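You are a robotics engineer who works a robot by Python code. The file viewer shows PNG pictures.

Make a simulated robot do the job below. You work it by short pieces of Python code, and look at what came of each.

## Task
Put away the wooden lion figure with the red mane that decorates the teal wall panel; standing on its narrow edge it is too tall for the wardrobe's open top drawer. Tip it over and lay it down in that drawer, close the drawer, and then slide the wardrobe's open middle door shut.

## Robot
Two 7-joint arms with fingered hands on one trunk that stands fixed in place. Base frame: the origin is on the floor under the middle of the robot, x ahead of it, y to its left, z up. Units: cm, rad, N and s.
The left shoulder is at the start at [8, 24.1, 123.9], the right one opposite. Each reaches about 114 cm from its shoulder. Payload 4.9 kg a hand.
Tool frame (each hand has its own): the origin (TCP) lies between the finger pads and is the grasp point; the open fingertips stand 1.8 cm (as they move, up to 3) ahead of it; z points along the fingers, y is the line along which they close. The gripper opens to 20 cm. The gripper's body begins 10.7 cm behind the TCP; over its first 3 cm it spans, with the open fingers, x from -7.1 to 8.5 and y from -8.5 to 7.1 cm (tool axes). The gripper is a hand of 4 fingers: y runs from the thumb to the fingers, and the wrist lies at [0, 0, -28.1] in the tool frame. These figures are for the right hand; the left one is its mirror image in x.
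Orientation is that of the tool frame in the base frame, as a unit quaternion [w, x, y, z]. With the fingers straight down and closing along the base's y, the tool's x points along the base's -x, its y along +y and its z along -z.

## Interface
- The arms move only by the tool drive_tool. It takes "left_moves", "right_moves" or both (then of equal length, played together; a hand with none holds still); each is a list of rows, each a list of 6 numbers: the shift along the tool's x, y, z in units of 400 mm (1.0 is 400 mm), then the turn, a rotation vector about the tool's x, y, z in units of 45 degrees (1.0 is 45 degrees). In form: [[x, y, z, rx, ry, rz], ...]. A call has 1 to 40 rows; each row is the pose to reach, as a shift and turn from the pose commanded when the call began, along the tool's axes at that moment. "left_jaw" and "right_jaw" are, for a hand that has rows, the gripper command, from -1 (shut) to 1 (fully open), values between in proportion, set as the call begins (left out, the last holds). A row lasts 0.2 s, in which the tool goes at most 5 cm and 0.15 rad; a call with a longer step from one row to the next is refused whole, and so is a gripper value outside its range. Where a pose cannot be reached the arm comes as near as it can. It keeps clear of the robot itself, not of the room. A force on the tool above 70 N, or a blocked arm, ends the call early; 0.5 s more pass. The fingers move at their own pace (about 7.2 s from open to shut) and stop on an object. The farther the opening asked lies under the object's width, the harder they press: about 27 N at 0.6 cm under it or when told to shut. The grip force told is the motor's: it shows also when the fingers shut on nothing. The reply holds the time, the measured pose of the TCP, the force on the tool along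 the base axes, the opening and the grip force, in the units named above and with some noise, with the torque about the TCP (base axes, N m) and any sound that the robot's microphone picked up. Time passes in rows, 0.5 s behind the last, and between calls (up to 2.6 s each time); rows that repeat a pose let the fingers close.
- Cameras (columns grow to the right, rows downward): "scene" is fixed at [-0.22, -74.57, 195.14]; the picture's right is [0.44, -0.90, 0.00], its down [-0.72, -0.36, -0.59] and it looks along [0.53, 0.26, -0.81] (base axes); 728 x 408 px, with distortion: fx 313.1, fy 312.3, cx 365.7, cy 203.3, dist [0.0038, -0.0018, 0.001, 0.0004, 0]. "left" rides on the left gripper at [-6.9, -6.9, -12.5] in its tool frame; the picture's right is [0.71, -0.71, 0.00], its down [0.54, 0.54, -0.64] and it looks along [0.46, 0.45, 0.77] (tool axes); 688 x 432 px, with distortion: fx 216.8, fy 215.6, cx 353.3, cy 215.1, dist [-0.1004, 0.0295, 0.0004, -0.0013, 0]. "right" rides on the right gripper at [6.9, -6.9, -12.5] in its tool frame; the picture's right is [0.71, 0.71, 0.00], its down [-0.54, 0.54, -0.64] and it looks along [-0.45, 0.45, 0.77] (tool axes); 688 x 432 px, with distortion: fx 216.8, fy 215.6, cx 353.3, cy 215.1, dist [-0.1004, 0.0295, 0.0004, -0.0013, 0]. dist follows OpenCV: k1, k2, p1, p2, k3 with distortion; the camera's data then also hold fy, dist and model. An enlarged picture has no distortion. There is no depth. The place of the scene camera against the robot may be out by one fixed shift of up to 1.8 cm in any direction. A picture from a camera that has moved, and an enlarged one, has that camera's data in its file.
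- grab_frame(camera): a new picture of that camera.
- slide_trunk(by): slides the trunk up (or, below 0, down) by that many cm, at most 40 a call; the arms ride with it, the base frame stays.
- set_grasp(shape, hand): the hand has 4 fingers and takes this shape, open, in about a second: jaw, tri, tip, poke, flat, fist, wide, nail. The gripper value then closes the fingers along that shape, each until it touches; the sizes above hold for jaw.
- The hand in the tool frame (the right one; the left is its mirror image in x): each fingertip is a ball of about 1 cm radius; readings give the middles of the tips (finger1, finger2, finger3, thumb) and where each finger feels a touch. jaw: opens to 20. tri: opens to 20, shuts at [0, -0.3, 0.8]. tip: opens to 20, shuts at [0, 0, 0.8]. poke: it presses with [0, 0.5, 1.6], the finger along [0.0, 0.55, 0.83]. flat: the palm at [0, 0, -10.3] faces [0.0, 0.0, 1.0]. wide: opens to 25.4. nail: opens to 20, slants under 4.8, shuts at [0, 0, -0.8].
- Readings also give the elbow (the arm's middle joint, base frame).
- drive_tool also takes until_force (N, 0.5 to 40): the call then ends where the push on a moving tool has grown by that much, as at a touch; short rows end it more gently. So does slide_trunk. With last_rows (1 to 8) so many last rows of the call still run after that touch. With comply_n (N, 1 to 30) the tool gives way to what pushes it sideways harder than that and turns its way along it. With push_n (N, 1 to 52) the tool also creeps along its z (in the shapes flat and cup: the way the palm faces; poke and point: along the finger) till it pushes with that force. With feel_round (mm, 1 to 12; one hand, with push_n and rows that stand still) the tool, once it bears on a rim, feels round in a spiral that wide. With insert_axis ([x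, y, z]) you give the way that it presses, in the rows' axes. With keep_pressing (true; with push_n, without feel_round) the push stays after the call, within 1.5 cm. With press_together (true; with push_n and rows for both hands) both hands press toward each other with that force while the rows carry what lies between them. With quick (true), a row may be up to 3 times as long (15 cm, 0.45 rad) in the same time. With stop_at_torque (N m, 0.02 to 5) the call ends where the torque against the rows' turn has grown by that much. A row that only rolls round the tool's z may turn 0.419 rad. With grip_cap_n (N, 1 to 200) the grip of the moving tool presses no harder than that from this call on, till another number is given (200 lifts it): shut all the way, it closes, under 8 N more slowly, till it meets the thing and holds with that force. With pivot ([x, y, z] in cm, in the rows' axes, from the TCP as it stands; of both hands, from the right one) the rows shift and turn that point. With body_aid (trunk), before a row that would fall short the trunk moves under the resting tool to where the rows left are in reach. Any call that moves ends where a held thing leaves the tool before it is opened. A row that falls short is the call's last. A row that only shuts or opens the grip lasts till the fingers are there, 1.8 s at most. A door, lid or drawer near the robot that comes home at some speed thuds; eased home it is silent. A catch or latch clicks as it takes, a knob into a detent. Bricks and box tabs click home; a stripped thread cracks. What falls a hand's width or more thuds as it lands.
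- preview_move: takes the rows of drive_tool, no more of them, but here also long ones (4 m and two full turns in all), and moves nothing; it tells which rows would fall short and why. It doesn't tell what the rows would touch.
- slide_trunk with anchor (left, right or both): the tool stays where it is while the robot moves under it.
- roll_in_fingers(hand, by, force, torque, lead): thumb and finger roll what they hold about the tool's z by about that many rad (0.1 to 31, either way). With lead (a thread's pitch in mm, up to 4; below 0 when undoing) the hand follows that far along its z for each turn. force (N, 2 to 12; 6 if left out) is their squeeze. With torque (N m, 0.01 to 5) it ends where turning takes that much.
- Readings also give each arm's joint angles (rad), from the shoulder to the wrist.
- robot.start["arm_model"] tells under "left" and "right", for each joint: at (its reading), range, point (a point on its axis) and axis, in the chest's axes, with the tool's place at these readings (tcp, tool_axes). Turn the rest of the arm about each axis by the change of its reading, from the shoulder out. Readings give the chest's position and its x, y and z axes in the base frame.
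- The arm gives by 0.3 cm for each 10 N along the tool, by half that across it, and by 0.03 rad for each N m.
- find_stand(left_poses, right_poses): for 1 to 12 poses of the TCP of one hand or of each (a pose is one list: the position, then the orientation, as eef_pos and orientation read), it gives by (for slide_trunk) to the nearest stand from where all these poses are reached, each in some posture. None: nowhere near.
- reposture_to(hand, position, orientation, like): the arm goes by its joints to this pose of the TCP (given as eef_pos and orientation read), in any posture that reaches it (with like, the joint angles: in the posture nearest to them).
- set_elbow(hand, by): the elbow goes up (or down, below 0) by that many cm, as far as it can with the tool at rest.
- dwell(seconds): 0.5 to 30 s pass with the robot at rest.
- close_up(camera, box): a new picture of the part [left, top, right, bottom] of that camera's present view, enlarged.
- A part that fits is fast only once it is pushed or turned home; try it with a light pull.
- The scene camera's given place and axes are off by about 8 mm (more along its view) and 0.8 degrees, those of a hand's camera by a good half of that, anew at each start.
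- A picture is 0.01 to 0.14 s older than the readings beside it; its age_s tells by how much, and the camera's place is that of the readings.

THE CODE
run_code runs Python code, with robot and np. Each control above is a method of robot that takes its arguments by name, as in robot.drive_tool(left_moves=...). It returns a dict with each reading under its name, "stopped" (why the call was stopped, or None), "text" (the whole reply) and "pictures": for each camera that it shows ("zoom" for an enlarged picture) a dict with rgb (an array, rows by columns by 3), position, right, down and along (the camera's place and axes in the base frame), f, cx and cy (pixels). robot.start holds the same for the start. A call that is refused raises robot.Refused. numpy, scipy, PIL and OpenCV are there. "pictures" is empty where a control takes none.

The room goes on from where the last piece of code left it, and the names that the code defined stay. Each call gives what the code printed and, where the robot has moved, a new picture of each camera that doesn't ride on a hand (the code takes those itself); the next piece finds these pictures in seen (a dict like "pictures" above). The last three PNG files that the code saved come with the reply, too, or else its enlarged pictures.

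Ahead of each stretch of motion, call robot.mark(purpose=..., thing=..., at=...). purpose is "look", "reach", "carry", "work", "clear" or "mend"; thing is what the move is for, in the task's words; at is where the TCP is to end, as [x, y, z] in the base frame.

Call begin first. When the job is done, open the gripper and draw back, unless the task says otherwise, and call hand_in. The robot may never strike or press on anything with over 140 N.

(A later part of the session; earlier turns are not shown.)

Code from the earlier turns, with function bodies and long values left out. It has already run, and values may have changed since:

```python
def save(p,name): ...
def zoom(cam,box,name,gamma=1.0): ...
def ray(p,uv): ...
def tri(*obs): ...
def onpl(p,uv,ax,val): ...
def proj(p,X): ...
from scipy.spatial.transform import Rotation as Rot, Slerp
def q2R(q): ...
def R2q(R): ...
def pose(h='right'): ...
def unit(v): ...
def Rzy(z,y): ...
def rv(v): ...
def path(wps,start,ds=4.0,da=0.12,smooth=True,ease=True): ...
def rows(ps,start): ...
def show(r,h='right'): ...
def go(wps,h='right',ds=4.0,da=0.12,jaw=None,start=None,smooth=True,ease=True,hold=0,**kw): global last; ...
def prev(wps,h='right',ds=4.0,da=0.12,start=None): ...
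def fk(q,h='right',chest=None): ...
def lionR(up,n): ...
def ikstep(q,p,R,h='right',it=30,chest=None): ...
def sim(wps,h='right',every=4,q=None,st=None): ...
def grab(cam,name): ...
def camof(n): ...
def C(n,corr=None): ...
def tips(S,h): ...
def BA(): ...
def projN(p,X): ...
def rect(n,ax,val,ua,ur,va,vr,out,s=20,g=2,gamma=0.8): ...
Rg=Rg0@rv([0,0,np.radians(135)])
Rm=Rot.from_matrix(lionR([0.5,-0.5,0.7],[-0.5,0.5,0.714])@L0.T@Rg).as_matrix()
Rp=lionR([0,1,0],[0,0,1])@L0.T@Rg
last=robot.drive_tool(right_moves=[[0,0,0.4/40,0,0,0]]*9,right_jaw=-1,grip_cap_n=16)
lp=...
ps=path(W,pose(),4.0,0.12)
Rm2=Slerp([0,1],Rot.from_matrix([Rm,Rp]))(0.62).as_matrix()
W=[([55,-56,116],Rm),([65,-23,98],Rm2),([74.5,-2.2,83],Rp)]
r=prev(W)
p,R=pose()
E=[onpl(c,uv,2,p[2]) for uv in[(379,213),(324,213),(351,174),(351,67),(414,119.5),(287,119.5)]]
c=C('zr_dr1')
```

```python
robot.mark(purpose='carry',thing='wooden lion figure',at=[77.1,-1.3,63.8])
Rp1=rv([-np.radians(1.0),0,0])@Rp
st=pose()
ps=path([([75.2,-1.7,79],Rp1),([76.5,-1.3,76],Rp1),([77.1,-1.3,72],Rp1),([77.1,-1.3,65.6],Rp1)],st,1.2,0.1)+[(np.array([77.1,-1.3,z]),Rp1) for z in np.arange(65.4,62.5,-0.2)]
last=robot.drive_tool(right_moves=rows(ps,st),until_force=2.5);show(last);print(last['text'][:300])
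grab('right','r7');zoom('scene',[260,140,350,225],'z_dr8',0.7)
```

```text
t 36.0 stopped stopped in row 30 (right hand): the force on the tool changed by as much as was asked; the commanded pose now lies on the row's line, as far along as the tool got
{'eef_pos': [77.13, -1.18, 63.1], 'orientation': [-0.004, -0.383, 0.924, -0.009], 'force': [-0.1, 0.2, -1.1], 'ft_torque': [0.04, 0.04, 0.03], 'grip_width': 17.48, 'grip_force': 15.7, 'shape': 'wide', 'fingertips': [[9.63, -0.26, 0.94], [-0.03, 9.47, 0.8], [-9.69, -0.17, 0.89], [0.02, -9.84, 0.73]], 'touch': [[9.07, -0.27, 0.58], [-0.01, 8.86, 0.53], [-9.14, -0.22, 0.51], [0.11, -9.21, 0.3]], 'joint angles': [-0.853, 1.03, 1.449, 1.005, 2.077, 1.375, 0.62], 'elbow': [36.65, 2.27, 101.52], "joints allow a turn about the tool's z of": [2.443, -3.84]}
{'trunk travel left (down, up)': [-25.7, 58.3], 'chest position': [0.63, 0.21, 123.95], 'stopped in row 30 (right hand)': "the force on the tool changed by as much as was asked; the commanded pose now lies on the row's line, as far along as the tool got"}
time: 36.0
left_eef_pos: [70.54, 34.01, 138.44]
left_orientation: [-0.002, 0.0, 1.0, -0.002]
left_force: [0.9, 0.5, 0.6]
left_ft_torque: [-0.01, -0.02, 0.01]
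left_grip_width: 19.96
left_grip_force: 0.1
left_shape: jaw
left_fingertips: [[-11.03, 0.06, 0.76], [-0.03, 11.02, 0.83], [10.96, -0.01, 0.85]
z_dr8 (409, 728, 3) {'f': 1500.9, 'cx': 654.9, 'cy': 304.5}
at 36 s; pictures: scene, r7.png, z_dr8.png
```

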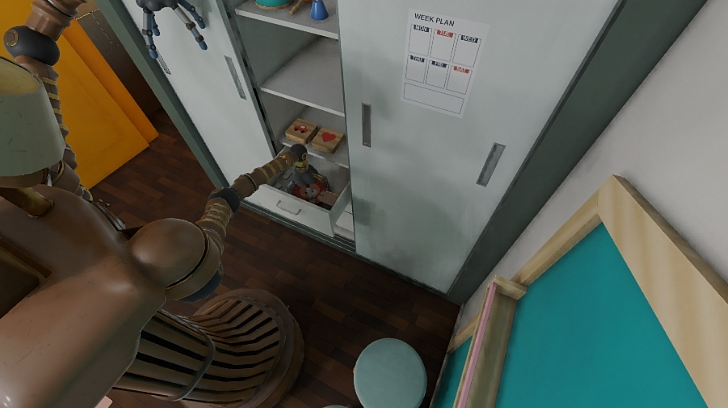

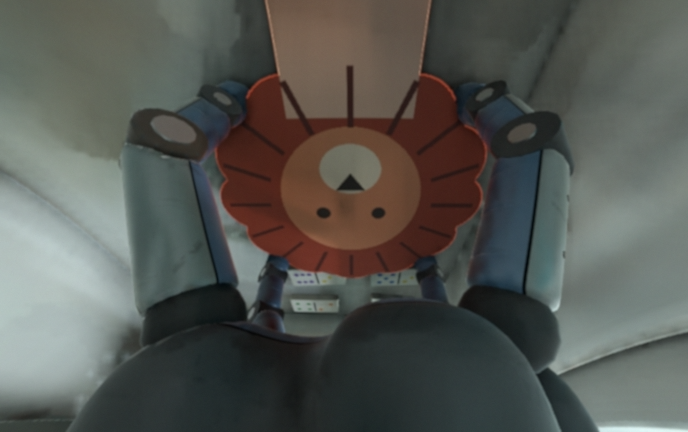

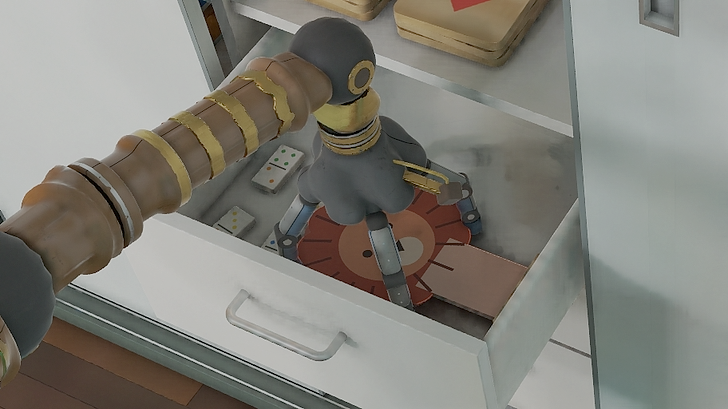

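```python
robot.mark(purpose='clear',thing='wooden lion figure',at=[73,-1.2,83])
last=robot.drive_tool(right_moves=[[0,0,0,0,0,0]],right_jaw=0.52);show(last)
if last['right_grip_width']>18.6 and last['right_grip_force']<3:
    go([([77,-1.2,67],Rp),([76.2,-1.2,77],Rp),([73,-1.2,83],Rp)],ds=2.2)
grab('right','r8');zoom('scene',[260,130,355,225],'z_dr9',0.7)
```

```text
t 37.5 stopped None
{'eef_pos': [77.08, -1.2, 63.1], 'orientation': [-0.004, -0.383, 0.924, -0.009], 'force': [-0.5, -0.6, -0.5], 'mean force': [-0.22, -0.09, -0.22], 'ft_torque': [0.01, 0.03, 0.0], 'grip_width': 19.3, 'grip_force': 0.0, 'shape': 'wide', 'fingertips': [[10.58, -0.03, 0.82], [-0.01, 10.58, 0.76], [-10.58, -0.06, 0.8], [0.02, -10.68, 0.79]], 'joint angles': [-0.855, 1.03, 1.447, 1.007, 2.077, 1.375, 0.62], 'elbow': [36.44, 2.3, 101.32], "joints allow a turn about the tool's z of": [2.443, -3.84]}
{'trunk travel left (down, up)': [-25.7, 58.3], 'chest position': [0.6, 0.21, 123.95]}
t 40.3 stopped None
{'eef_pos': [72.97, -1.2, 83.22], 'orientation': [0.0, -0.383, 0.924, 0.0], 'force': [0.1, 0.9, -0.4], 'ft_torque': [-0.09, -0.03, -0.02], 'grip_width': 19.3, 'grip_force': 0.0, 'shape': 'wide', 'fingertips': [[10.7, -0.02, 0.81], [-0.01, 10.58, 0.76], [-10.58, -0.06, 0.8], [0.02, -10.68, 0.79]], 'joint angles': [-1.038, 1.19, 1.391, 1.471, 1.974, 1.695, 0.415], 'elbow': [32.63, 9.65, 108.1], "joints allow a turn about the tool's z of": [2.618, -3.665]}
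{'trunk travel left (down, up)': [-25.7, 58.3], 'chest position': [0.59, 0.23, 123.94]}
z_dr9 (409, 728, 3) {'f': 1343.1, 'cx': 613.8, 'cy': 315.4}
at 40 s; pictures: scene, r8.png, z_dr9.png
```

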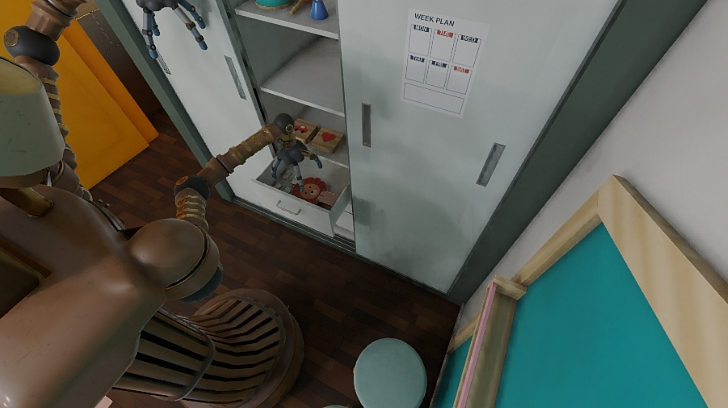

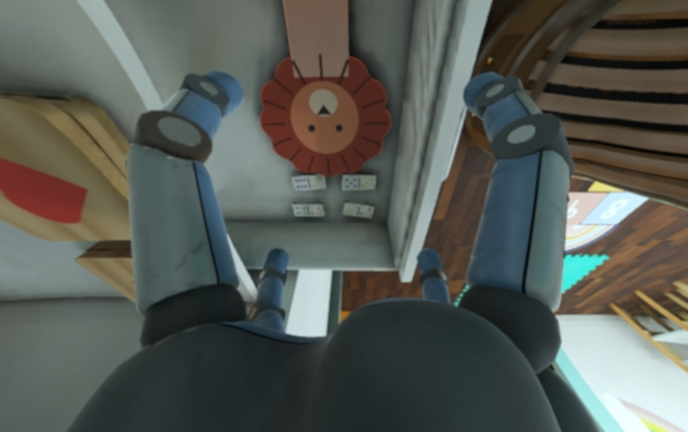

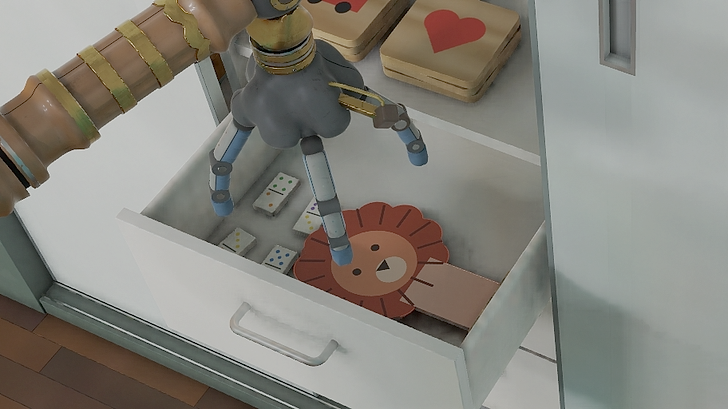

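```python
def Rpush(pitch,yaw,roll=0):
    p,y=np.radians([pitch,yaw]);z=[np.cos(p)*np.cos(y),np.cos(p)*np.sin(y),-np.sin(p)]
    return Rzy(z,[-np.sin(y),np.cos(y),0])@rv([0,0,np.radians(roll)])
TIP=np.array([0,0.5,1.6])
def tp(x,R): return (np.array(x,float)-R@TIP,R)
for pitch,yaw in ((30,-10),(35,0),(25,-15)):
    Rd=Rpush(pitch,yaw);Rh=Slerp([0,1],Rot.from_matrix([Rp,Rd]))(0.7).as_matrix();Rs=Rpush(0,-15)
    W=[tp([60,-1.2,81],Rh),tp([59.5,-1.2,73],Rd),tp([88,-1.2,73],Rd),tp([74,-8,82],Rd),tp([75,-33.8,116],Rs),tp([81.5,-33.8,116],Rs),tp([81.5,22,116],Rs)]
    print(pitch,yaw,'finger',Rd@[0,.55,.83]);prev(W,ds=7,da=0.25)
Rd=Rpush(30,-10)
sim(W,every=3)
print(tri((C('z_dr1'),(268,271)),(C('zr_dr1'),(462,203)),(C('zl_dr1'),(492,186))),tri((C('z_dr1'),(334,298)),(C('zr_dr1'),(413,143))))
print('lower drawer gap',[onpl(C('z_dr1'),(515,292),2,z) for z in (58,50,42)], 'front bottom',onpl(C('z_dr1'),(463,381),0,62.7))
```

```text
30 -10 finger [ 0.8   0.42 -0.41]
29 right hand would fall short: row 5, 6, 7, 8, 18, 19 (row 5: the arm would meet the robot's body; short by 0.4 cm and 0.035 rad; another posture of the arm reaches the last pose; with body_aid the robot looks for a place from which the rows are in reach)
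right fingertips at the last pose, as now bent (base frame): [[80.6, 21.6, 105.2], [83.4, 31.8, 115.9], [80.6, 21.5, 126.5], [77.8, 11.2, 115.9]]
35 0 finger [ 0.68  0.55 -0.48]
28 right hand would fall short: row 5, 6, 7, 16, 17, 18 (row 5: the arm would meet the robot's body; short by 2.1 cm and 0.087 rad; another posture of the arm reaches the last pose; with body_aid the robot looks for a place from which the rows are in reach)
right fingertips at the last pose, as now bent (base frame): [[80.6, 21.6, 105.2], [83.4, 31.8, 115.9], [80.6, 21.5, 126.5], [77.8, 11.2, 115.9]]
25 -15 finger [ 0.87  0.34 -0.35]
29 right hand would fall short: row 6, 7, 8, 19 (row 6: the arm would meet the robot's body; short by 3.9 cm and 0.175 rad; another posture of the arm reaches the last pose; with body_aid the robot looks for a place from which the rows are in reach)
right fingertips at the last pose, as now bent (base frame): [[80.6, 21.6, 105.2], [83.4, 31.8, 115.9], [80.6, 21.5, 126.5], [77.8, 11.2, 115.9]]
0 [70.91 -1.3  83.21] [-1.12  1.16  1.42  1.6   2.03  1.66  0.44] e0.000 elb [ 29.67  11.35 106.8 ] wr [ 68.77  -1.8  111.2 ]
3 [61.44 -1.58 82.79] [-1.64  1.03  1.69  2.16  2.37  1.31  0.72] e0.000 elb [  9.42  14.24 100.52] wr [ 46.98  -2.19 106.85]
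6 [58.22 -1.45 77.56] [-1.87  1.25  2.18  2.13  2.86  0.39  0.69] e0.005 elb [ -0.95  16.77 107.45] wr [35.28  2.49 93.13]
7 [57.97 -1.31 73.72] [-1.87  1.15  2.24  1.98  2.86  0.11  0.93] e0.136 elb [ -0.53  14.9  103.27] wr [35.44  3.48 86.02]
8 [60.62 -1.31 73.68] [-1.87  1.12  2.2   1.93  2.86  0.1   0.94] e0.025 elb [ -0.3   14.47 102.38] wr [36.41  4.99 85.55]
9 [67.87 -1.31 73.68] [-1.71  1.09  2.1   1.8   2.83  0.12  0.91] e0.000 elb [  6.25  14.86 101.57] wr [43.3   5.28 85.54]
12 [86.42 -1.32 73.7 ] [-1.23  1.13  1.93  1.35  2.71  0.03  0.82] e0.000 elb [ 25.08  12.12 103.53] wr [61.84  5.27 85.55]
15 [72.47 -8.33 82.96] [-1.61  1.07  1.94  1.98  2.75  0.4   0.93] e0.000 elb [ 10.3   14.66 101.29] wr [47.84 -1.73 94.7 ]
18 [ 72.58 -21.12  99.56] [-1.52  0.8   1.68  2.29  2.84  0.77  1.03] e0.001 elb [13.65  7.34 92.34] wr [ 46.28 -14.08 106.4 ]
21 [ 73.05 -32.78 114.59] [ 1.01  0.5  -1.12  2.41  2.86  1.27  2.13] e0.010 elb [ 23.24 -41.51  85.54] wr [ 45.99 -25.49 116.31]
24 [ 79.83 -33.32 116.  ] [ 0.92  0.6  -1.06  2.23  2.84  1.16  2.23] e0.000 elb [ 27.15 -43.27  88.21] wr [ 52.71 -26.05 115.99]
27 [ 79.83 -23.7  116.  ] [ 0.71  0.62 -1.08  2.21  2.67  1.3   2.32] e0.000 elb [ 31.34 -39.38  88.83] wr [ 52.71 -16.43 115.99]
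30 [ 79.83  -2.98 116.  ] [ 0.24  0.77 -1.06  2.    2.44  1.56  2.49] e0.000 elb [ 40.41 -28.12  93.18] wr [ 52.71   4.27 115.99]
33 [ 79.83  21.93 116.  ] [-0.31  1.   -0.97  1.45  2.39  1.68  2.72] e0.000 elb [ 43.94  -8.79 101.8 ] wr [ 52.71  29.19 115.99]
(array([59.38,  4.36, 68.62]), array([0.32, 0.3 , 0.06])) (array([59.46, -6.53, 68.87]), array([0.21, 0.21]))
lower drawer gap [array([ 77.15, -24.13,  58.  ]), array([ 81.68, -21.19,  50.  ]), array([ 86.21, -18.24,  42.  ])] front bottom [ 62.7  -23.24  54.  ]
at 40 s; pictures: scene
```

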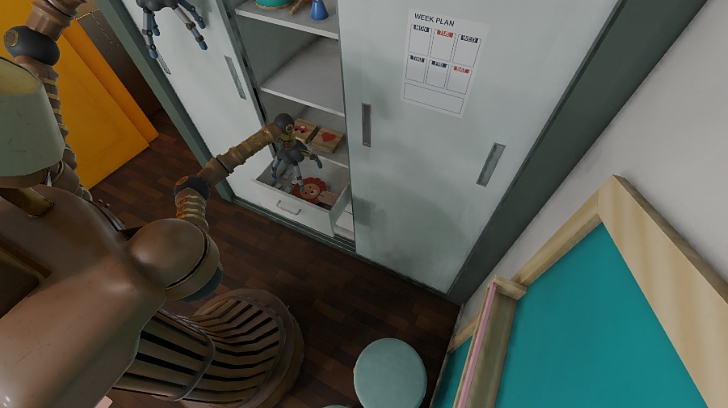

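```python
def pv(W,ds=6,da=0.2,h='right'):
    rs=rows(path(W,pose(h),ds,da),pose(h));t=robot.preview_move(**{h+'_moves':rs})['text'].split('\n')[0];return len(rs),t[:170]
for pitch,yaw,roll in ((35,10,45),(40,10,45),(40,0,45),(45,0,45),(35,15,90),(30,20,90),(40,10,90),(35,10,90),(35,15,-45),(45,-10,0)):
    Rd=Rpush(pitch,yaw,roll);Rh=Slerp([0,1],Rot.from_matrix([Rp,Rd]))(0.7).as_matrix()
    W=[tp([60,-2,81],Rh),tp([60.5,-2,73],Rd),tp([88,-2,73],Rd)]
    print(pitch,yaw,roll,'finger',Rd@[0,.55,.83],pv(W))
```

```text
35 10 45 finger [ 0.82  0.54 -0.16] (14, 'right hand would fall short: row 7, 8, 9, 10, 11, 12, 13, 14 (row 7: joint 5 at its end (1 is at the shoulder); short by 0.4 cm and 0.035 rad; another posture of the arm ')
40 10 45 finger [ 0.8   0.54 -0.24] (14, 'right hand would fall short: row 8, 9, 10, 11, 12, 13 (row 8: joint 5 at its end (1 is at the shoulder); short by 3.2 cm and 0.14 rad; another posture of the arm reaches ')
40 0 45 finger [ 0.89  0.39 -0.24] (15, "right hand would fall short: row 9, 10 (row 9: the arm would meet the robot's body; short by 0.5 cm and 0.017 rad; another posture of the arm reaches the last pose; with ")
45 0 45 finger [ 0.86  0.39 -0.31] (15, 'every row is in reach')
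35 15 90 finger [ 0.96  0.26 -0.03] (17, 'right hand would fall short: row 10, 11, 12, 13, 14, 15, 16, 17 (row 10: joint 3, 5 at its end (1 is at the shoulder); short by 2.4 cm and 0.157 rad; another posture of t')
30 20 90 finger [0.93 0.34 0.06] (17, 'right hand would fall short: row 10, 11, 12, 13, 14, 15, 16, 17 (row 10: joint 3, 5 at its end (1 is at the shoulder); short by 2.5 cm and 0.157 rad; another posture of t')
40 10 90 finger [ 0.97  0.17 -0.11] (17, 'right hand would fall short: row 10, 11, 12, 13, 14, 15, 16, 17 (row 10: joint 5 at its end (1 is at the shoulder); short by 2.0 cm and 0.14 rad; another posture of the a')
35 10 90 finger [ 0.98  0.17 -0.03] (18, 'right hand would fall short: row 10, 11, 12, 13, 14, 15, 16, 17, 18 (row 10: joint 3, 5 at its end (1 is at the shoulder); short by 1.0 cm and 0.105 rad; another posture ')
35 15 -45 finger [ 0.34  0.49 -0.79] (11, 'right hand would fall short: row 5, 6, 7, 8, 9, 10, 11 (row 5: joint 1, 5 at its end (1 is at the shoulder); short by 1.2 cm and 0.052 rad; another posture of the arm rea')
45 -10 0 finger [ 0.67  0.44 -0.59] (12, 'every row is in reach')
at 40 s; pictures: scene
```

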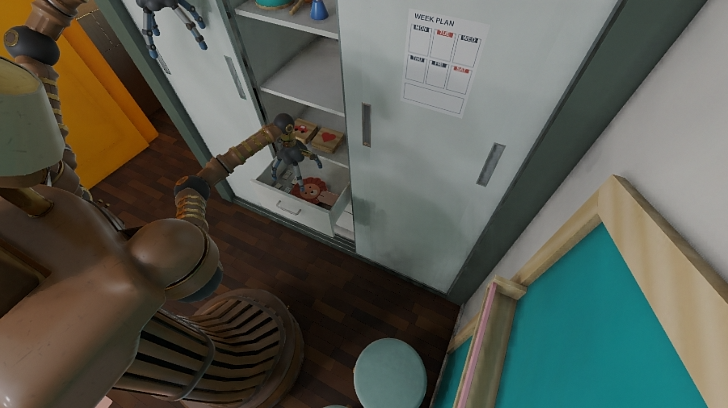

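```python
for pitch,yaw,roll in ((0,-15,0),(15,-15,0),(25,-15,0),(25,-8,45),(33,10,90),(20,10,90)):
    Rs=Rpush(pitch,yaw,roll);Rh=Slerp([0,1],Rot.from_matrix([Rp,Rs]))(0.5).as_matrix()
    W=[tp([70,-22,98],Rh),tp([76,-33.8,113],Rs),tp([81.5,-33.8,113],Rs),tp([81.5,22,113],Rs)]
    print('direct',pitch,yaw,roll,'finger',Rs@[0,.55,.83],pv(W))
    Rd=Rpush(45,0,45);Rh=Slerp([0,1],Rot.from_matrix([Rp,Rd]))(0.7).as_matrix()
    W=[tp([60,-2,81],Rh),tp([60.5,-2,73],Rd),tp([88,-2,73],Rd),tp([75,-10,83],Rd)]+W[1:]
    print('   via drawer',pv(W,7,0.22))
for pitch,yaw,roll in ((30,-20,0),(35,-15,45),(35,-10,90)):
    Rd=Rpush(pitch,yaw,roll);R0=pose('left')[1];Rh=Slerp([0,1],Rot.from_matrix([R0,Rd]))(0.4).as_matrix()
    W=[tp([62,25,112],Rh),tp([58,8,73],Rd)]
    print('left',pitch,yaw,roll,Rd@[0,.55,.83],pv(W,h='left'))
```

```text
direct 0 -15 0 finger [0.94 0.32 0.  ] (21, 'right hand would fall short: row 8, 9, 10, 11, 12, 13, 14, 15, 16, 17, 18, 19, 20 (row 8: joint 5 at its end (1 is at the shoulder); short by 3.6 cm and 0.157 rad; anothe')
   via drawer (30, 'right hand would fall short: row 20 (row 20: joint 5 at its end (1 is at the shoulder); short by 3.4 cm and 0.14 rad; another posture of the arm reaches the last pose; wi')
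direct 15 -15 0 finger [ 0.92  0.32 -0.21] (20, 'every row is in reach')
   via drawer (30, 'every row is in reach')
direct 25 -15 0 finger [ 0.87  0.34 -0.35] (20, 'every row is in reach')
   via drawer (30, 'every row is in reach')
direct 25 -8 45 finger [0.96 0.26 0.  ] (22, 'right hand would fall short: row 19, 20, 21, 22 (row 19: the arm would meet the other arm; short by 6.4 cm and 0.0 rad; another posture of the arm reaches the last pose; ')
   via drawer (30, 'every row is in reach')
direct 33 10 90 finger [0.98 0.17 0.01] (23, "right hand would fall short: row 21 (row 21: the arm would meet the robot's body; short by 5.2 cm and 0.0 rad; another posture of the arm reaches the last pose; with body")
   via drawer (30, "right hand would fall short: row 28, 29, 30 (row 28: the arm would meet the robot's body; short by 2.1 cm and 0.0 rad; another posture of the arm reaches the last pose; w")
direct 20 10 90 finger [0.95 0.17 0.23] (24, "right hand would fall short: row 22 (row 22: the arm would meet the robot's body; short by 8.4 cm and 0.0 rad; another posture of the arm reaches the last pose; with body")
   via drawer (30, "right hand would fall short: row 28 (row 28: the arm would meet the robot's body; short by 5.3 cm and 0.0 rad; another posture of the arm reaches the last pose; with body")
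left 30 -20 0 [ 0.86  0.27 -0.41] (13, 'left hand would fall short: row 8, 9, 10, 11, 12, 13 (row 8: the arm would meet the other arm; short by 4.4 cm and 0.07 rad; another posture of the arm reaches the last p')
left 35 -15 45 [ 0.97  0.14 -0.16] (13, 'left hand would fall short: row 8, 9, 10, 11, 12, 13 (row 8: the arm would meet the other arm; short by 2.1 cm and 0.035 rad; another posture of the arm reaches the last ')
left 35 -10 90 [ 0.98 -0.17 -0.03] (13, 'left hand would fall short: row 8, 9, 10, 11, 12, 13 (row 8: the arm would meet the other arm; short by 5.9 cm and 0.175 rad; another posture of the arm reaches the last ')
at 40 s; pictures: scene
```

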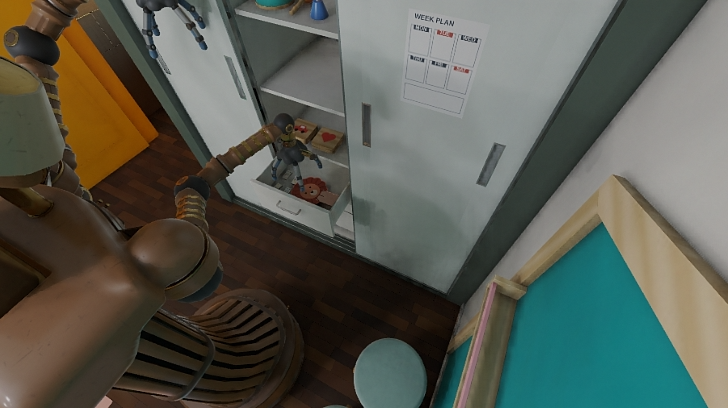

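```python
robot.mark(purpose='reach',thing='top drawer',at=[59,-2,74])
last=robot.set_grasp(shape='poke',hand='right');show(last)
grab('right','r9');zoom('scene',[265,125,335,195],'z_poke',0.7)
```

```text
t 41.9 stopped None
{'eef_pos': [72.94, -1.23, 83.21], 'orientation': [0.0, -0.383, 0.924, 0.003], 'force': [-0.5, 0.1, 1.1], 'ft_torque': [0.02, -0.01, 0.01], 'grip_width': 0.0, 'grip_force': 0.0, 'shape': 'poke', 'fingertips': [[3.21, -0.03, -3.73], [-0.02, 3.12, -3.49], [-3.1, -0.02, -3.74], [-0.02, 0.2, 0.78]], 'joint angles': [-1.037, 1.192, 1.395, 1.471, 1.976, 1.698, 0.412], 'elbow': [32.96, 9.77, 107.82]}
{'trunk travel left (down, up)': [-25.7, 58.3], 'chest position': [0.58, 0.23, 123.94]}
z_poke (409, 728, 3) {'f': 1821.7, 'cx': 746.3, 'cy': 457.0}
at 42 s; pictures: scene, r9.png, z_poke.png
```

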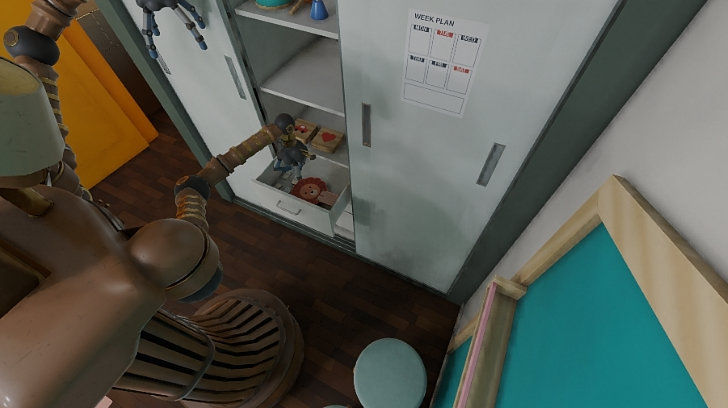

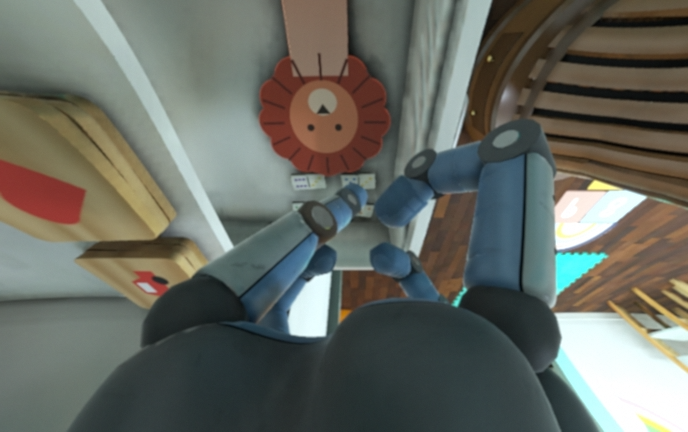

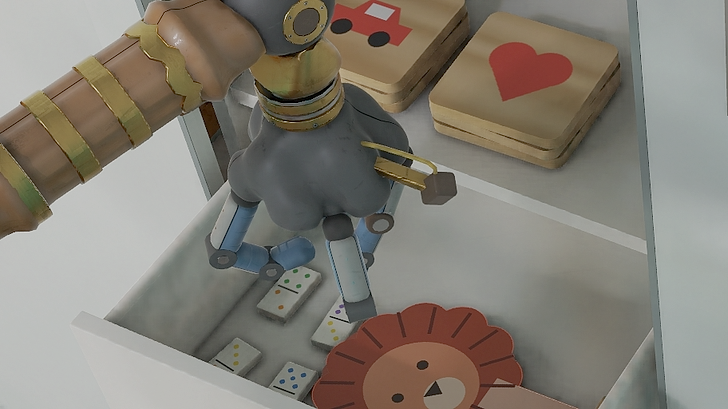

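```python
p,R=pose();c=C('r9')
for uv in((506,139),(420,163)):
    o,d=ray(c,uv);o=R.T@(o-p);d=R.T@d;print(o+d*(-1.1-o[1])/d[1])
for nm,uv,z in [('shelf top',(75,2),81.4),('shelf top',(150,128),81.4),('shelf bot',(100,2),79.8),('shelf bot',(232,246),79.8),('card',(172,215),81.4),('card',(160,220),84.5),('front outer',(492,2),75.7),('front outer',(412,278),75.7)]: print(nm,onpl(c,uv,2,z))
KNK=np.array([[9.1,1,-5],[9.1,-1,-5],[-9.1,1,-5],[-9.1,-1,-5],[1,9.1,-5],[-1,9.1,-5]])
BALL=np.array([0,0.2,0.78])
def tp(x,R): return (np.array(x,float)-R@BALL,R)
for y in (-2,-8,-13):
  for pitch,yaw,roll in ((38,0,45),(35,0,45),(35,-8,45),(30,0,45),(30,-10,45),(30,-8,20)):
    Rd=Rpush(pitch,yaw,roll);Rh=Slerp([0,1],Rot.from_matrix([Rp,Rd]))(0.7).as_matrix()
    W=[tp([61,y,80],Rh),tp([60.5,y,73.5],Rd),tp([87,y,73.5],Rd)]
    K=(KNK-BALL)@Rd.T;k=K[K[:,0].argmax()]
    print(y,pitch,yaw,roll,'knuckle',k,pv(W)[1][:130])
```

```text
[ 8.91 -1.1  -5.45]
[ 5.76 -1.1  -2.98]
shelf top [ 86.75 -12.58  81.4 ]
shelf top [87.21 -6.74 81.4 ]
shelf bot [ 86.98 -12.88  79.8 ]
shelf bot [86.97  7.24 79.8 ]
card [89.96  1.21 81.4 ]
card [87.69 -0.86 84.5 ]
front outer [ 63.1  -13.68  75.7 ]
front outer [63.23 19.86 75.7 ]
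-2 38 0 45 knuckle [-0.24  5.59  9.07] right hand would fall short: row 9, 10, 11 (row 9: the arm would meet the robot's body; short by 0.7 cm and 0.035 rad; another pos
-2 35 0 45 knuckle [-0.72  5.59  9.05] right hand would fall short: row 9, 10, 11, 12 (row 9: the arm would meet the robot's body; short by 2.5 cm and 0.14 rad; another 
-2 35 -8 45 knuckle [0.06 5.63 9.05] right hand would fall short: row 9, 10, 11 (row 9: the arm would meet the robot's body; short by 0.3 cm and 0.017 rad; another pos
-2 30 0 45 knuckle [-1.51  5.59  8.95] right hand would fall short: row 8, 9, 10, 11, 12 (row 8: joint 1, 5 at its end (1 is at the shoulder); short by 0.7 cm and 0.052 
-2 30 -10 45 knuckle [-0.51  5.76  8.95] right hand would fall short: row 9, 10, 11, 12, 13 (row 9: the arm would meet the robot's body; short by 0.8 cm and 0.052 rad; ano
-2 30 -8 20 knuckle [-0.92 -2.26 10.53] right hand would fall short: row 8, 9, 10 (row 8: the arm would meet the robot's body; short by 2.6 cm and 0.122 rad; another post
-8 38 0 45 knuckle [-0.24  5.59  9.07] right hand would fall short: row 9, 10, 11 (row 9: joint 1, 5 at its end (1 is at the shoulder); short by 2.5 cm and 0.14 rad; ano
-8 35 0 45 knuckle [-0.72  5.59  9.05] right hand would fall short: row 8, 9, 10, 11, 12, 13, 14, 15 (row 8: joint 5 at its end (1 is at the shoulder); short by 1.3 cm a
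-8 35 -8 45 knuckle [0.06 5.63 9.05] right hand would fall short: row 9, 10, 11 (row 9: the arm would meet the robot's body; short by 1.3 cm and 0.087 rad; another pos
-8 30 0 45 knuckle [-1.51  5.59  8.95] right hand would fall short: row 8, 9, 10, 11, 12, 13, 14, 15 (row 8: joint 5 at its end (1 is at the shoulder); short by 2.2 cm a
-8 30 -10 45 knuckle [-0.51  5.76  8.95] right hand would fall short: row 9, 10, 11, 12, 13 (row 9: the arm would meet the robot's body; short by 1.0 cm and 0.07 rad; anot
-8 30 -8 20 knuckle [-0.92 -2.26 10.53] right hand would fall short: row 8, 9, 10, 11 (row 8: the arm would meet the robot's body; short by 2.9 cm and 0.14 rad; another p
-13 38 0 45 knuckle [-0.24  5.59  9.07] right hand would fall short: row 8, 9, 10, 11, 12, 13, 14, 15 (row 8: joint 5 at its end (1 is at the shoulder); short by 1.1 cm a
-13 35 0 45 knuckle [-0.72  5.59  9.05] right hand would fall short: row 8, 9, 10, 11, 12, 13, 14, 15 (row 8: joint 5 at its end (1 is at the shoulder); short by 1.6 cm a
-13 35 -8 45 knuckle [0.06 5.63 9.05] right hand would fall short: row 8, 9, 10, 11 (row 8: joint 5 at its end (1 is at the shoulder); short by 1.1 cm and 0.105 rad; an
-13 30 0 45 knuckle [-1.51  5.59  8.95] right hand would fall short: row 8, 9, 10, 11, 12, 13, 14, 15 (row 8: joint 5 at its end (1 is at the shoulder); short by 2.2 cm a
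-13 30 -10 45 knuckle [-0.51  5.76  8.95] right hand would fall short: row 8, 9, 10, 11, 12, 13, 14, 15 (row 8: joint 5 at its end (1 is at the shoulder); short by 0.7 cm a
-13 30 -8 20 knuckle [-0.92 -2.26 10.53] right hand would fall short: row 7, 8, 9, 10 (row 7: joint 1, 5 at its end (1 is at the shoulder); short by 0.6 cm and 0.052 rad;
at 42 s; pictures: scene
```

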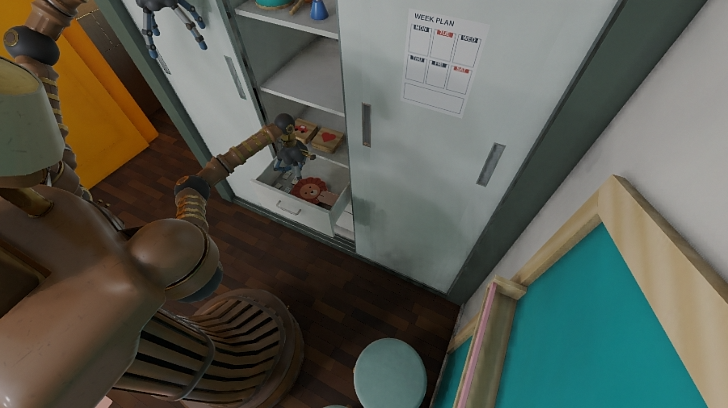

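```python
for p0,p1,yaw,roll in ((50,30,0,45),(50,30,-5,45),(48,30,-5,35)):
    Rd=Rpush(p0,yaw,roll);Re=Rpush(p1,yaw,roll);Rh=Slerp([0,1],Rot.from_matrix([Rp,Rd]))(0.7).as_matrix();Rs=Rpush(15,-15,0)
    W=[tp([61,-1.2,79.5],Rh),tp([60.5,-1.2,73.3],Rd),tp([84,-1.2,73.3],Re),tp([88,-1.2,73.3],Re)]
    print(p0,p1,yaw,roll,pv(W,4,0.13))
    W+=[tp([75,-10,85],Re),tp([76,-33.8,113],Rs),tp([81,-33.8,113],Rs),tp([81,22,113],Rs)]
    print('   ',pv(W))
```

```text
50 30 0 45 (21, 'every row is in reach')
    (34, 'every row is in reach')
50 30 -5 45 (22, 'every row is in reach')
    (34, 'every row is in reach')
48 30 -5 35 (21, 'every row is in reach')
    (34, 'every row is in reach')
at 42 s; pictures: scene
```

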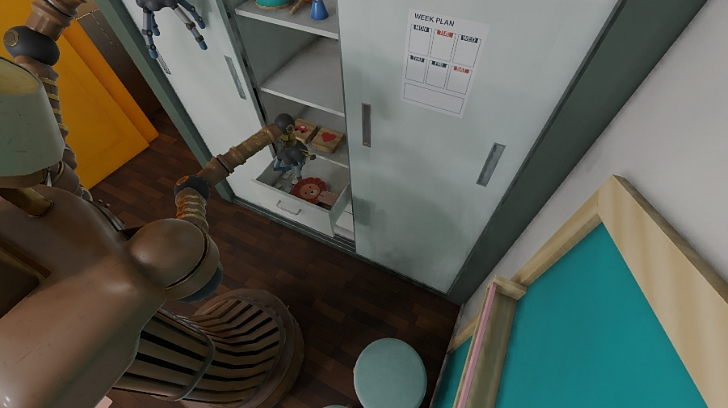

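```python
Rd=Rpush(50,-3,42);Re=Rpush(29,-3,42);Rh=Slerp([0,1],Rot.from_matrix([Rp,Rd]))(0.7).as_matrix()
W=[tp([61.2,-1.2,79],Rh),tp([60.7,-1.2,73.0],Rd)]
print(np.array([p+R@BALL for p,R in path(W,pose(),3,0.135)]))
robot.mark(purpose='reach',thing='top drawer',at=W[-1][0].tolist())
go(W,ds=3,da=0.135)
print(tips(last,'right')[3])
grab('right','r10');zoom('scene',[235,140,355,250],'z_dr10',0.7)
```

```text
[[71.76 -1.09 82.42]
 [69.81 -1.11 82.32]
 [68.   -1.12 82.12]
 [66.37 -1.13 81.84]
 [64.93 -1.14 81.48]
 [63.7  -1.15 81.04]
 [62.68 -1.16 80.55]
 [61.91 -1.17 79.99]
 [61.38 -1.19 79.38]
 [61.11 -1.21 78.68]
 [60.91 -1.22 77.47]
 [60.76 -1.21 75.82]
 [60.7  -1.2  73.95]
 [60.7  -1.2  73.  ]]
t 45.1 stopped None
{'eef_pos': [60.07, -1.36, 73.38], 'orientation': [0.324, 0.36, 0.868, 0.113], 'force': [0.8, -0.8, 0.2], 'ft_torque': [-0.01, -0.01, 0.03], 'grip_width': 0.0, 'grip_force': 0.3, 'shape': 'poke', 'fingertips': [[3.38, 0.01, -3.87], [-0.03, 3.38, -3.9], [-3.59, 0.04, -3.97], [-0.01, -0.04, 0.74]], 'joint angles': [-1.698, 1.23, 2.096, 2.094, 2.621, 0.747, 1.539], 'elbow': [6.14, 17.53, 107.15], "joints allow a turn about the tool's z of": [0.175, -4.887]}
{'trunk travel left (down, up)': [-25.7, 58.3], 'chest position': [0.46, 0.27, 123.96]}
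[60.53 -1.42 72.8 ]
z_dr10 (409, 728, 3) {'f': 1159.4, 'cx': 625.8, 'cy': 235.2}
at 45 s; pictures: scene, r10.png, z_dr10.png
```

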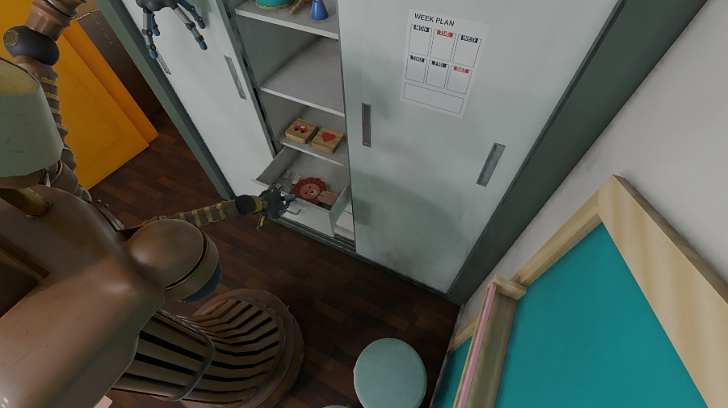

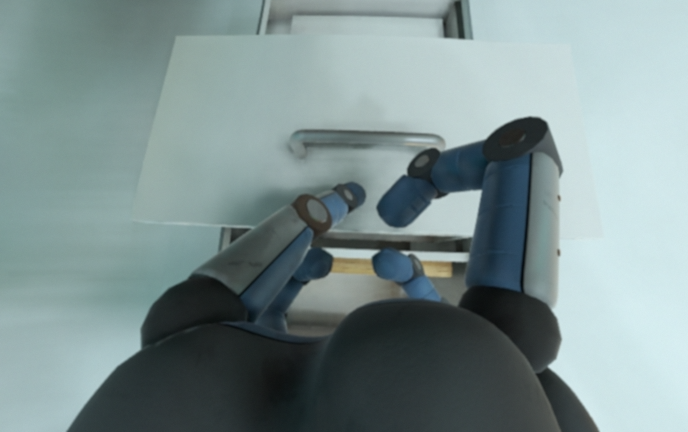

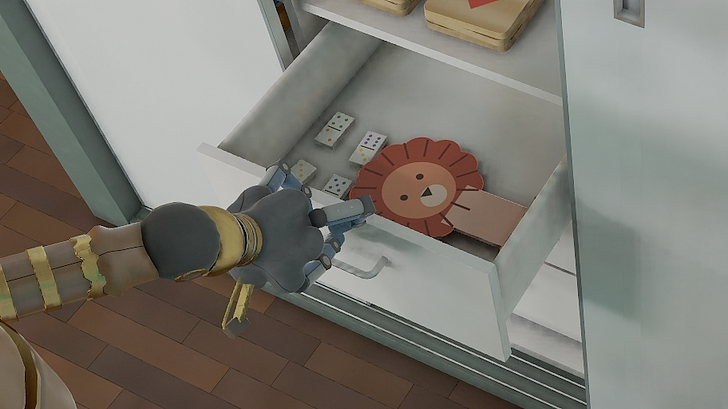

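```python
BALL=np.array([0,0,0.75])
robot.mark(purpose='work',thing='top drawer',at=[85.5,-1.3,73.4])
st=pose()
ps=path([tp([83,-1.4,73.0],Re)],st,1.1,0.1,ease=False)+[tp([x,-1.4,73.0],Re) for x in np.arange(83.3,88.4,0.3)]
print(len(ps))
last=robot.drive_tool(right_moves=rows(ps,st),until_force=15);show(last);print(tips(last,'right')[3])
grab('right','r11');zoom('scene',[250,110,370,240],'z_dr11',0.7)
```

```text
39
t 58.0 stopped None
{'eef_pos': [87.65, -1.43, 73.24], 'orientation': [0.477, 0.332, 0.796, 0.169], 'force': [-2.6, 0.4, -0.1], 'ft_torque': [0.02, 0.01, -0.01], 'grip_width': 0.0, 'grip_force': 0.1, 'shape': 'poke', 'fingertips': [[3.38, 0.01, -3.87], [-0.03, 3.38, -3.9], [-3.59, 0.04, -3.97], [-0.09, -0.1, 0.81]], 'touch': [None, None, None, [-0.64, -0.09, 1.89]], 'joint angles': [-1.251, 0.852, 1.599, 1.442, 2.686, 0.438, 1.85], 'elbow': [22.31, 6.62, 94.34], "joints allow a turn about the tool's z of": [1.571, -5.934]}
{'trunk travel left (down, up)': [-25.7, 58.3], 'chest position': [0.51, 0.26, 124.0]}
[88.35 -1.6  72.84]
z_dr11 (409, 728, 3) {'f': 980.7, 'cx': 538.6, 'cy': 293.3}
at 58 s; pictures: scene, r11.png, z_dr11.png
```

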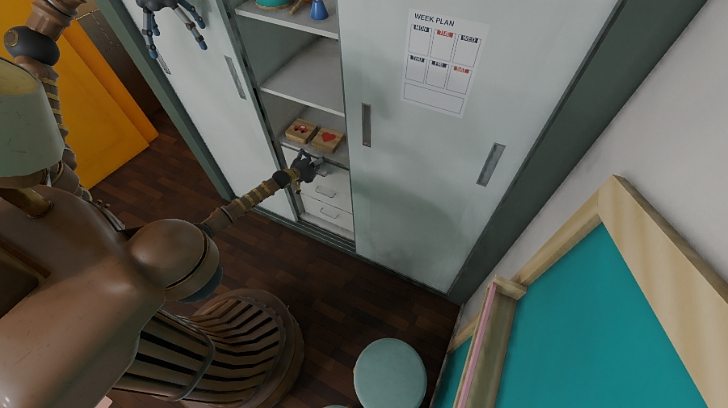

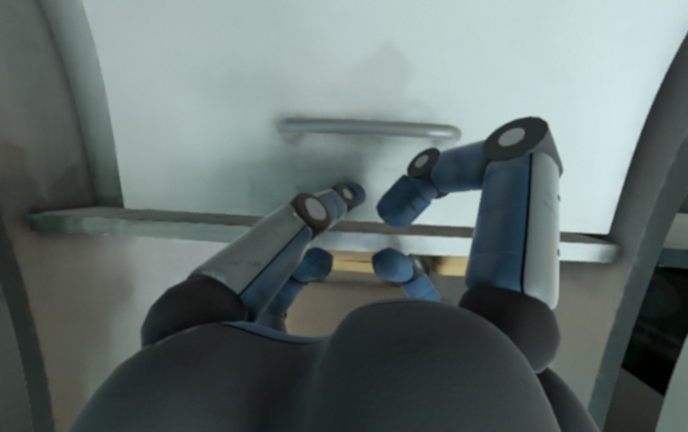

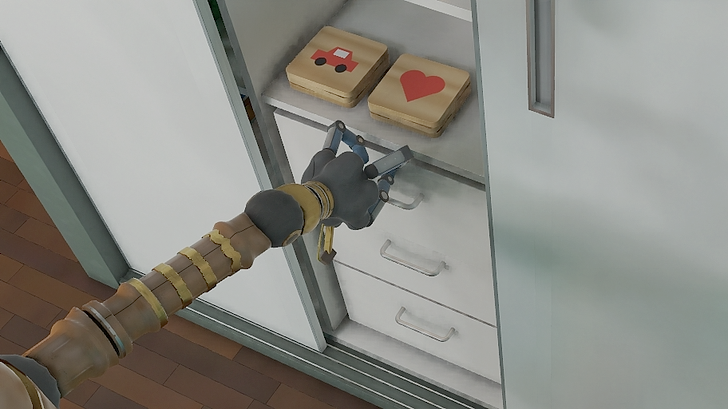

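```python
zoom('scene',[295,160,360,230],'z_dr12',0.7)
zoom('scene',[280,135,345,200],'z_dr13',0.7)
zoom('right',[230,170,490,330],'zr_dr13',0.8)
c=C('z_dr11')
for uv in [(409,206),(430,273),(443,339)]:print(onpl(c,uv,1,-6.5))
print('ref',onpl(C('z_dr1'),(334,298),1,-6.5))
p,R=pose();print(np.array([[-8.9,1,-5.45],[-8.9,-1,-5.45],[1,8.9,-5.45],[-1,8.9,-5.45],[-5.76,0,-3],[0,5.76,-3]])@R.T+p)
```

```text
z_dr12 (409, 728, 3) {'f': 1823.8, 'cx': 586.6, 'cy': 252.9}
z_dr13 (409, 728, 3) {'f': 1961.5, 'cx': 697.2, 'cy': 429.4}
zr_dr13 (433, 688, 3) {'f': 540.7, 'cx': 324.0, 'cy': 122.3}
[85.72 -6.5  69.18]
[88.35 -6.5  47.44]
[89.03 -6.5  24.  ]
ref [59.71 -6.5  68.38]
[[86.15 -6.59 82.24]
 [85.42 -8.03 81.07]
 [85.84  5.95 80.46]
 [86.49  4.57 81.76]
 [86.9  -5.26 78.43]
 [87.15  2.87 78.08]]
at 58 s; pictures: z_dr12.png, z_dr13.png, zr_dr13.png
```

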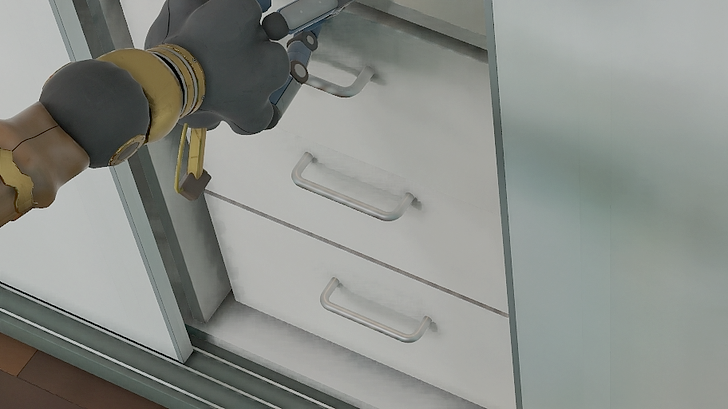

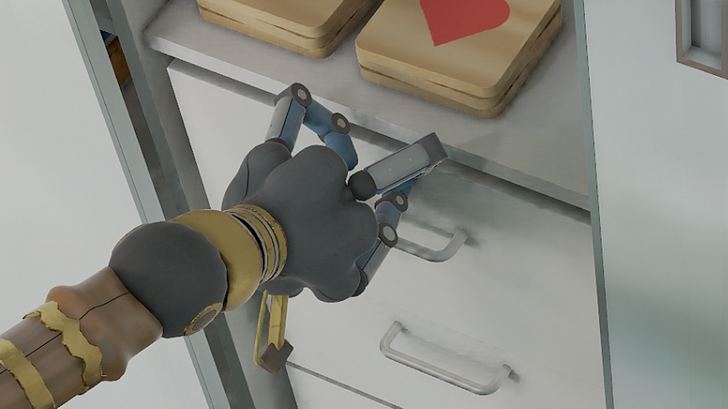

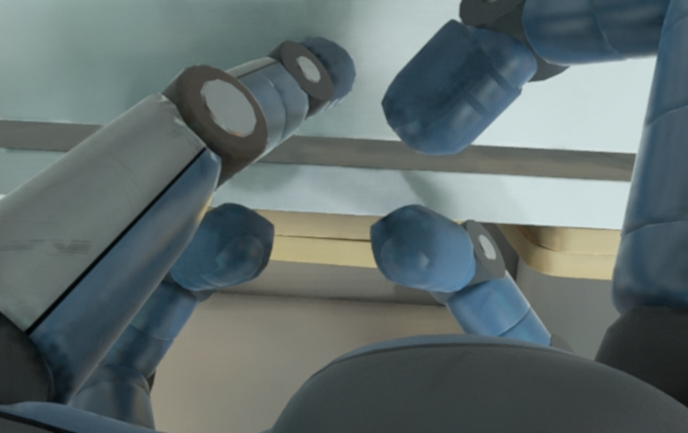

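```python
def lineY(obs,axes=(0,2)):
    A=[];b=[]
    for n,uv in obs:
        o,d=ray(C(n),uv);o=o[list(axes)];d=unit(d[list(axes)]);nn=np.array([-d[1],d[0]]);A.append(nn);b.append(nn@o)
    s=np.linalg.lstsq(np.array(A),np.array(b),rcond=None)[0];return s,np.array(A)@s-b
print('shelf top',lineY([('r9',(75,2)),('r9',(150,128)),('zr_dr13',(560,226)),('z_dr13',(550,185))]))
print('shelf bot',lineY([('r9',(100,2)),('r9',(232,246)),('zr_dr13',(560,178)),('z_dr13',(550,197))]))
print('drawer top',lineY([('zr_dr13',(560,149)),('z_dr13',(550,210))]))
print('gap 2-3',lineY([('z_dr12',(450,290)),('zr_dr1',(196,128))]))
c=C('z_dr12')
for uv in [(369,71),(411,198),(428,321)]:print(onpl(c,uv,1,-7))
for uv in [(309,156),(335,281)]:print(onpl(c,uv,1,4.8))
c=C('z_dr1');print(onpl(c,(348,284),1,-7),onpl(c,(275,253),1,4.8))
```

```text
shelf top (array([90.01, 78.02]), array([ 0.1 , -0.32,  0.03,  0.21]))
shelf bot (array([89.98, 76.25]), array([-0.,  0., -0., -0.]))
drawer top (array([89.6 , 75.15]), array([-0.,  0.]))
gap 2-3 (array([81.45, 50.72]), array([-0., -0.]))
[88.9  -7.   68.78]
[92.46 -7.   45.67]
[92.32 -7.   23.21]
[92.18  4.8  46.31]
[92.08  4.8  23.86]
[62.4 -7.  68.5] [62.19  4.8  68.79]
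at 58 s; pictures: none, as the robot has not moved
```

```python
zoom('right',[260,90,470,220],'zr_h',0.9)
print(lineY([('r11',(365,128)),('z_dr12',(325,86))]))
print(lineY([('r10',(365,137)),('z_dr1',(300,286)),('zr_dr1',(438,172)),('zl_dr1',(575,108))]))
print(onpl(C('r11'),(365,128),0,85.9))
W=[tp([84.3,-1.4,72.6],Re),tp([83.3,-1.3,70.8],Re),tp([83.4,-1.2,68.7],Re)]
print(pv(W+[tp([89,-1.2,68.7],Re)],1.5))
```

```text
zr_h (433, 688, 3) {'f': 672.6, 'cx': 303.0, 'cy': 415.9}
(array([85.98, 68.29]), array([0., 0.]))
(array([59.13, 68.41]), array([ 0.15, -0.16, -0.17,  0.25]))
[85.9  -0.93 68.31]
(11, 'every row is in reach')
at 58 s; pictures: scene, zr_h.png
```

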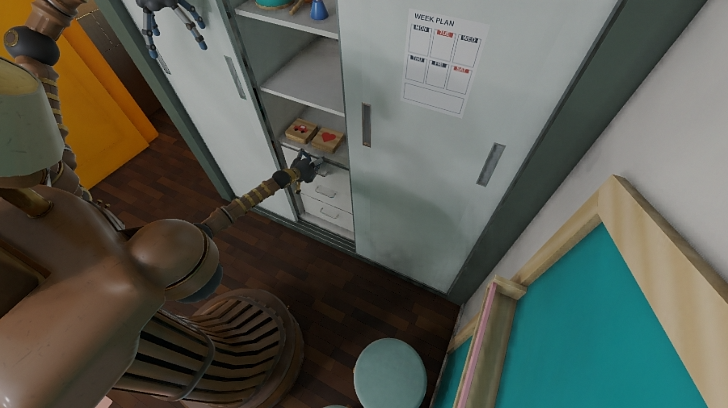

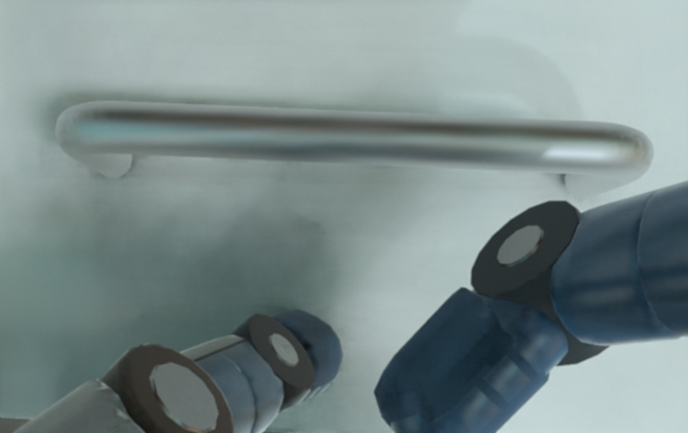

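```python
robot.mark(purpose='work',thing='top drawer',at=[87.1,-1.2,68.8])
st=pose()
W=[tp([84.5,-1.4,72.0],Re),tp([83.5,-1.3,70.0],Re),tp([83.6,-1.2,68.4],Re)]
ps=path(W,st,1.2,0.1,ease=False)+[tp([x,-1.2,68.4],Re) for x in list(np.arange(84,86.9,0.4))+list(np.arange(87.0,89.1,0.15))]
last=robot.drive_tool(right_moves=rows(ps,st),until_force=9);show(last);print(tips(last,'right')[3])
grab('right','r12');zoom('scene',[295,160,360,230],'z_dr14',0.7)
```

```text
t 65.3 stopped stopped in row 25 (right hand): the force on the tool changed by as much as was asked; the commanded pose now lies on the row's line, as far along as the tool got
{'eef_pos': [87.32, -1.02, 68.88], 'orientation': [0.48, 0.328, 0.796, 0.167], 'force': [-2.9, 0.2, 2.7], 'ft_torque': [0.01, -0.01, 0.0], 'grip_width': 0.0, 'grip_force': 0.1, 'shape': 'poke', 'fingertips': [[3.38, 0.01, -3.87], [-0.03, 3.38, -3.9], [-3.59, 0.04, -3.97], [0.05, 0.23, 0.59]], 'touch': [None, None, None, [-0.25, 0.1, 1.77]], 'joint angles': [-1.234, 0.749, 1.527, 1.346, 2.618, 0.377, 2.039], 'elbow': [21.9, 3.34, 91.28], "joints allow a turn about the tool's z of": [1.396, -6.109]}
{'trunk travel left (down, up)': [-25.7, 58.3], 'chest position': [0.47, 0.25, 124.04], 'heard': 'thud', 'stopped in row 25 (right hand)': "the force on the tool changed by as much as was asked; the commanded pose now lies on the row's line, as far along as the tool got"}
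[87.9  -0.85 68.7 ]
z_dr14 (409, 728, 3) {'f': 1823.8, 'cx': 586.6, 'cy': 252.9}
at 65 s; pictures: scene, r12.png, z_dr14.png
```

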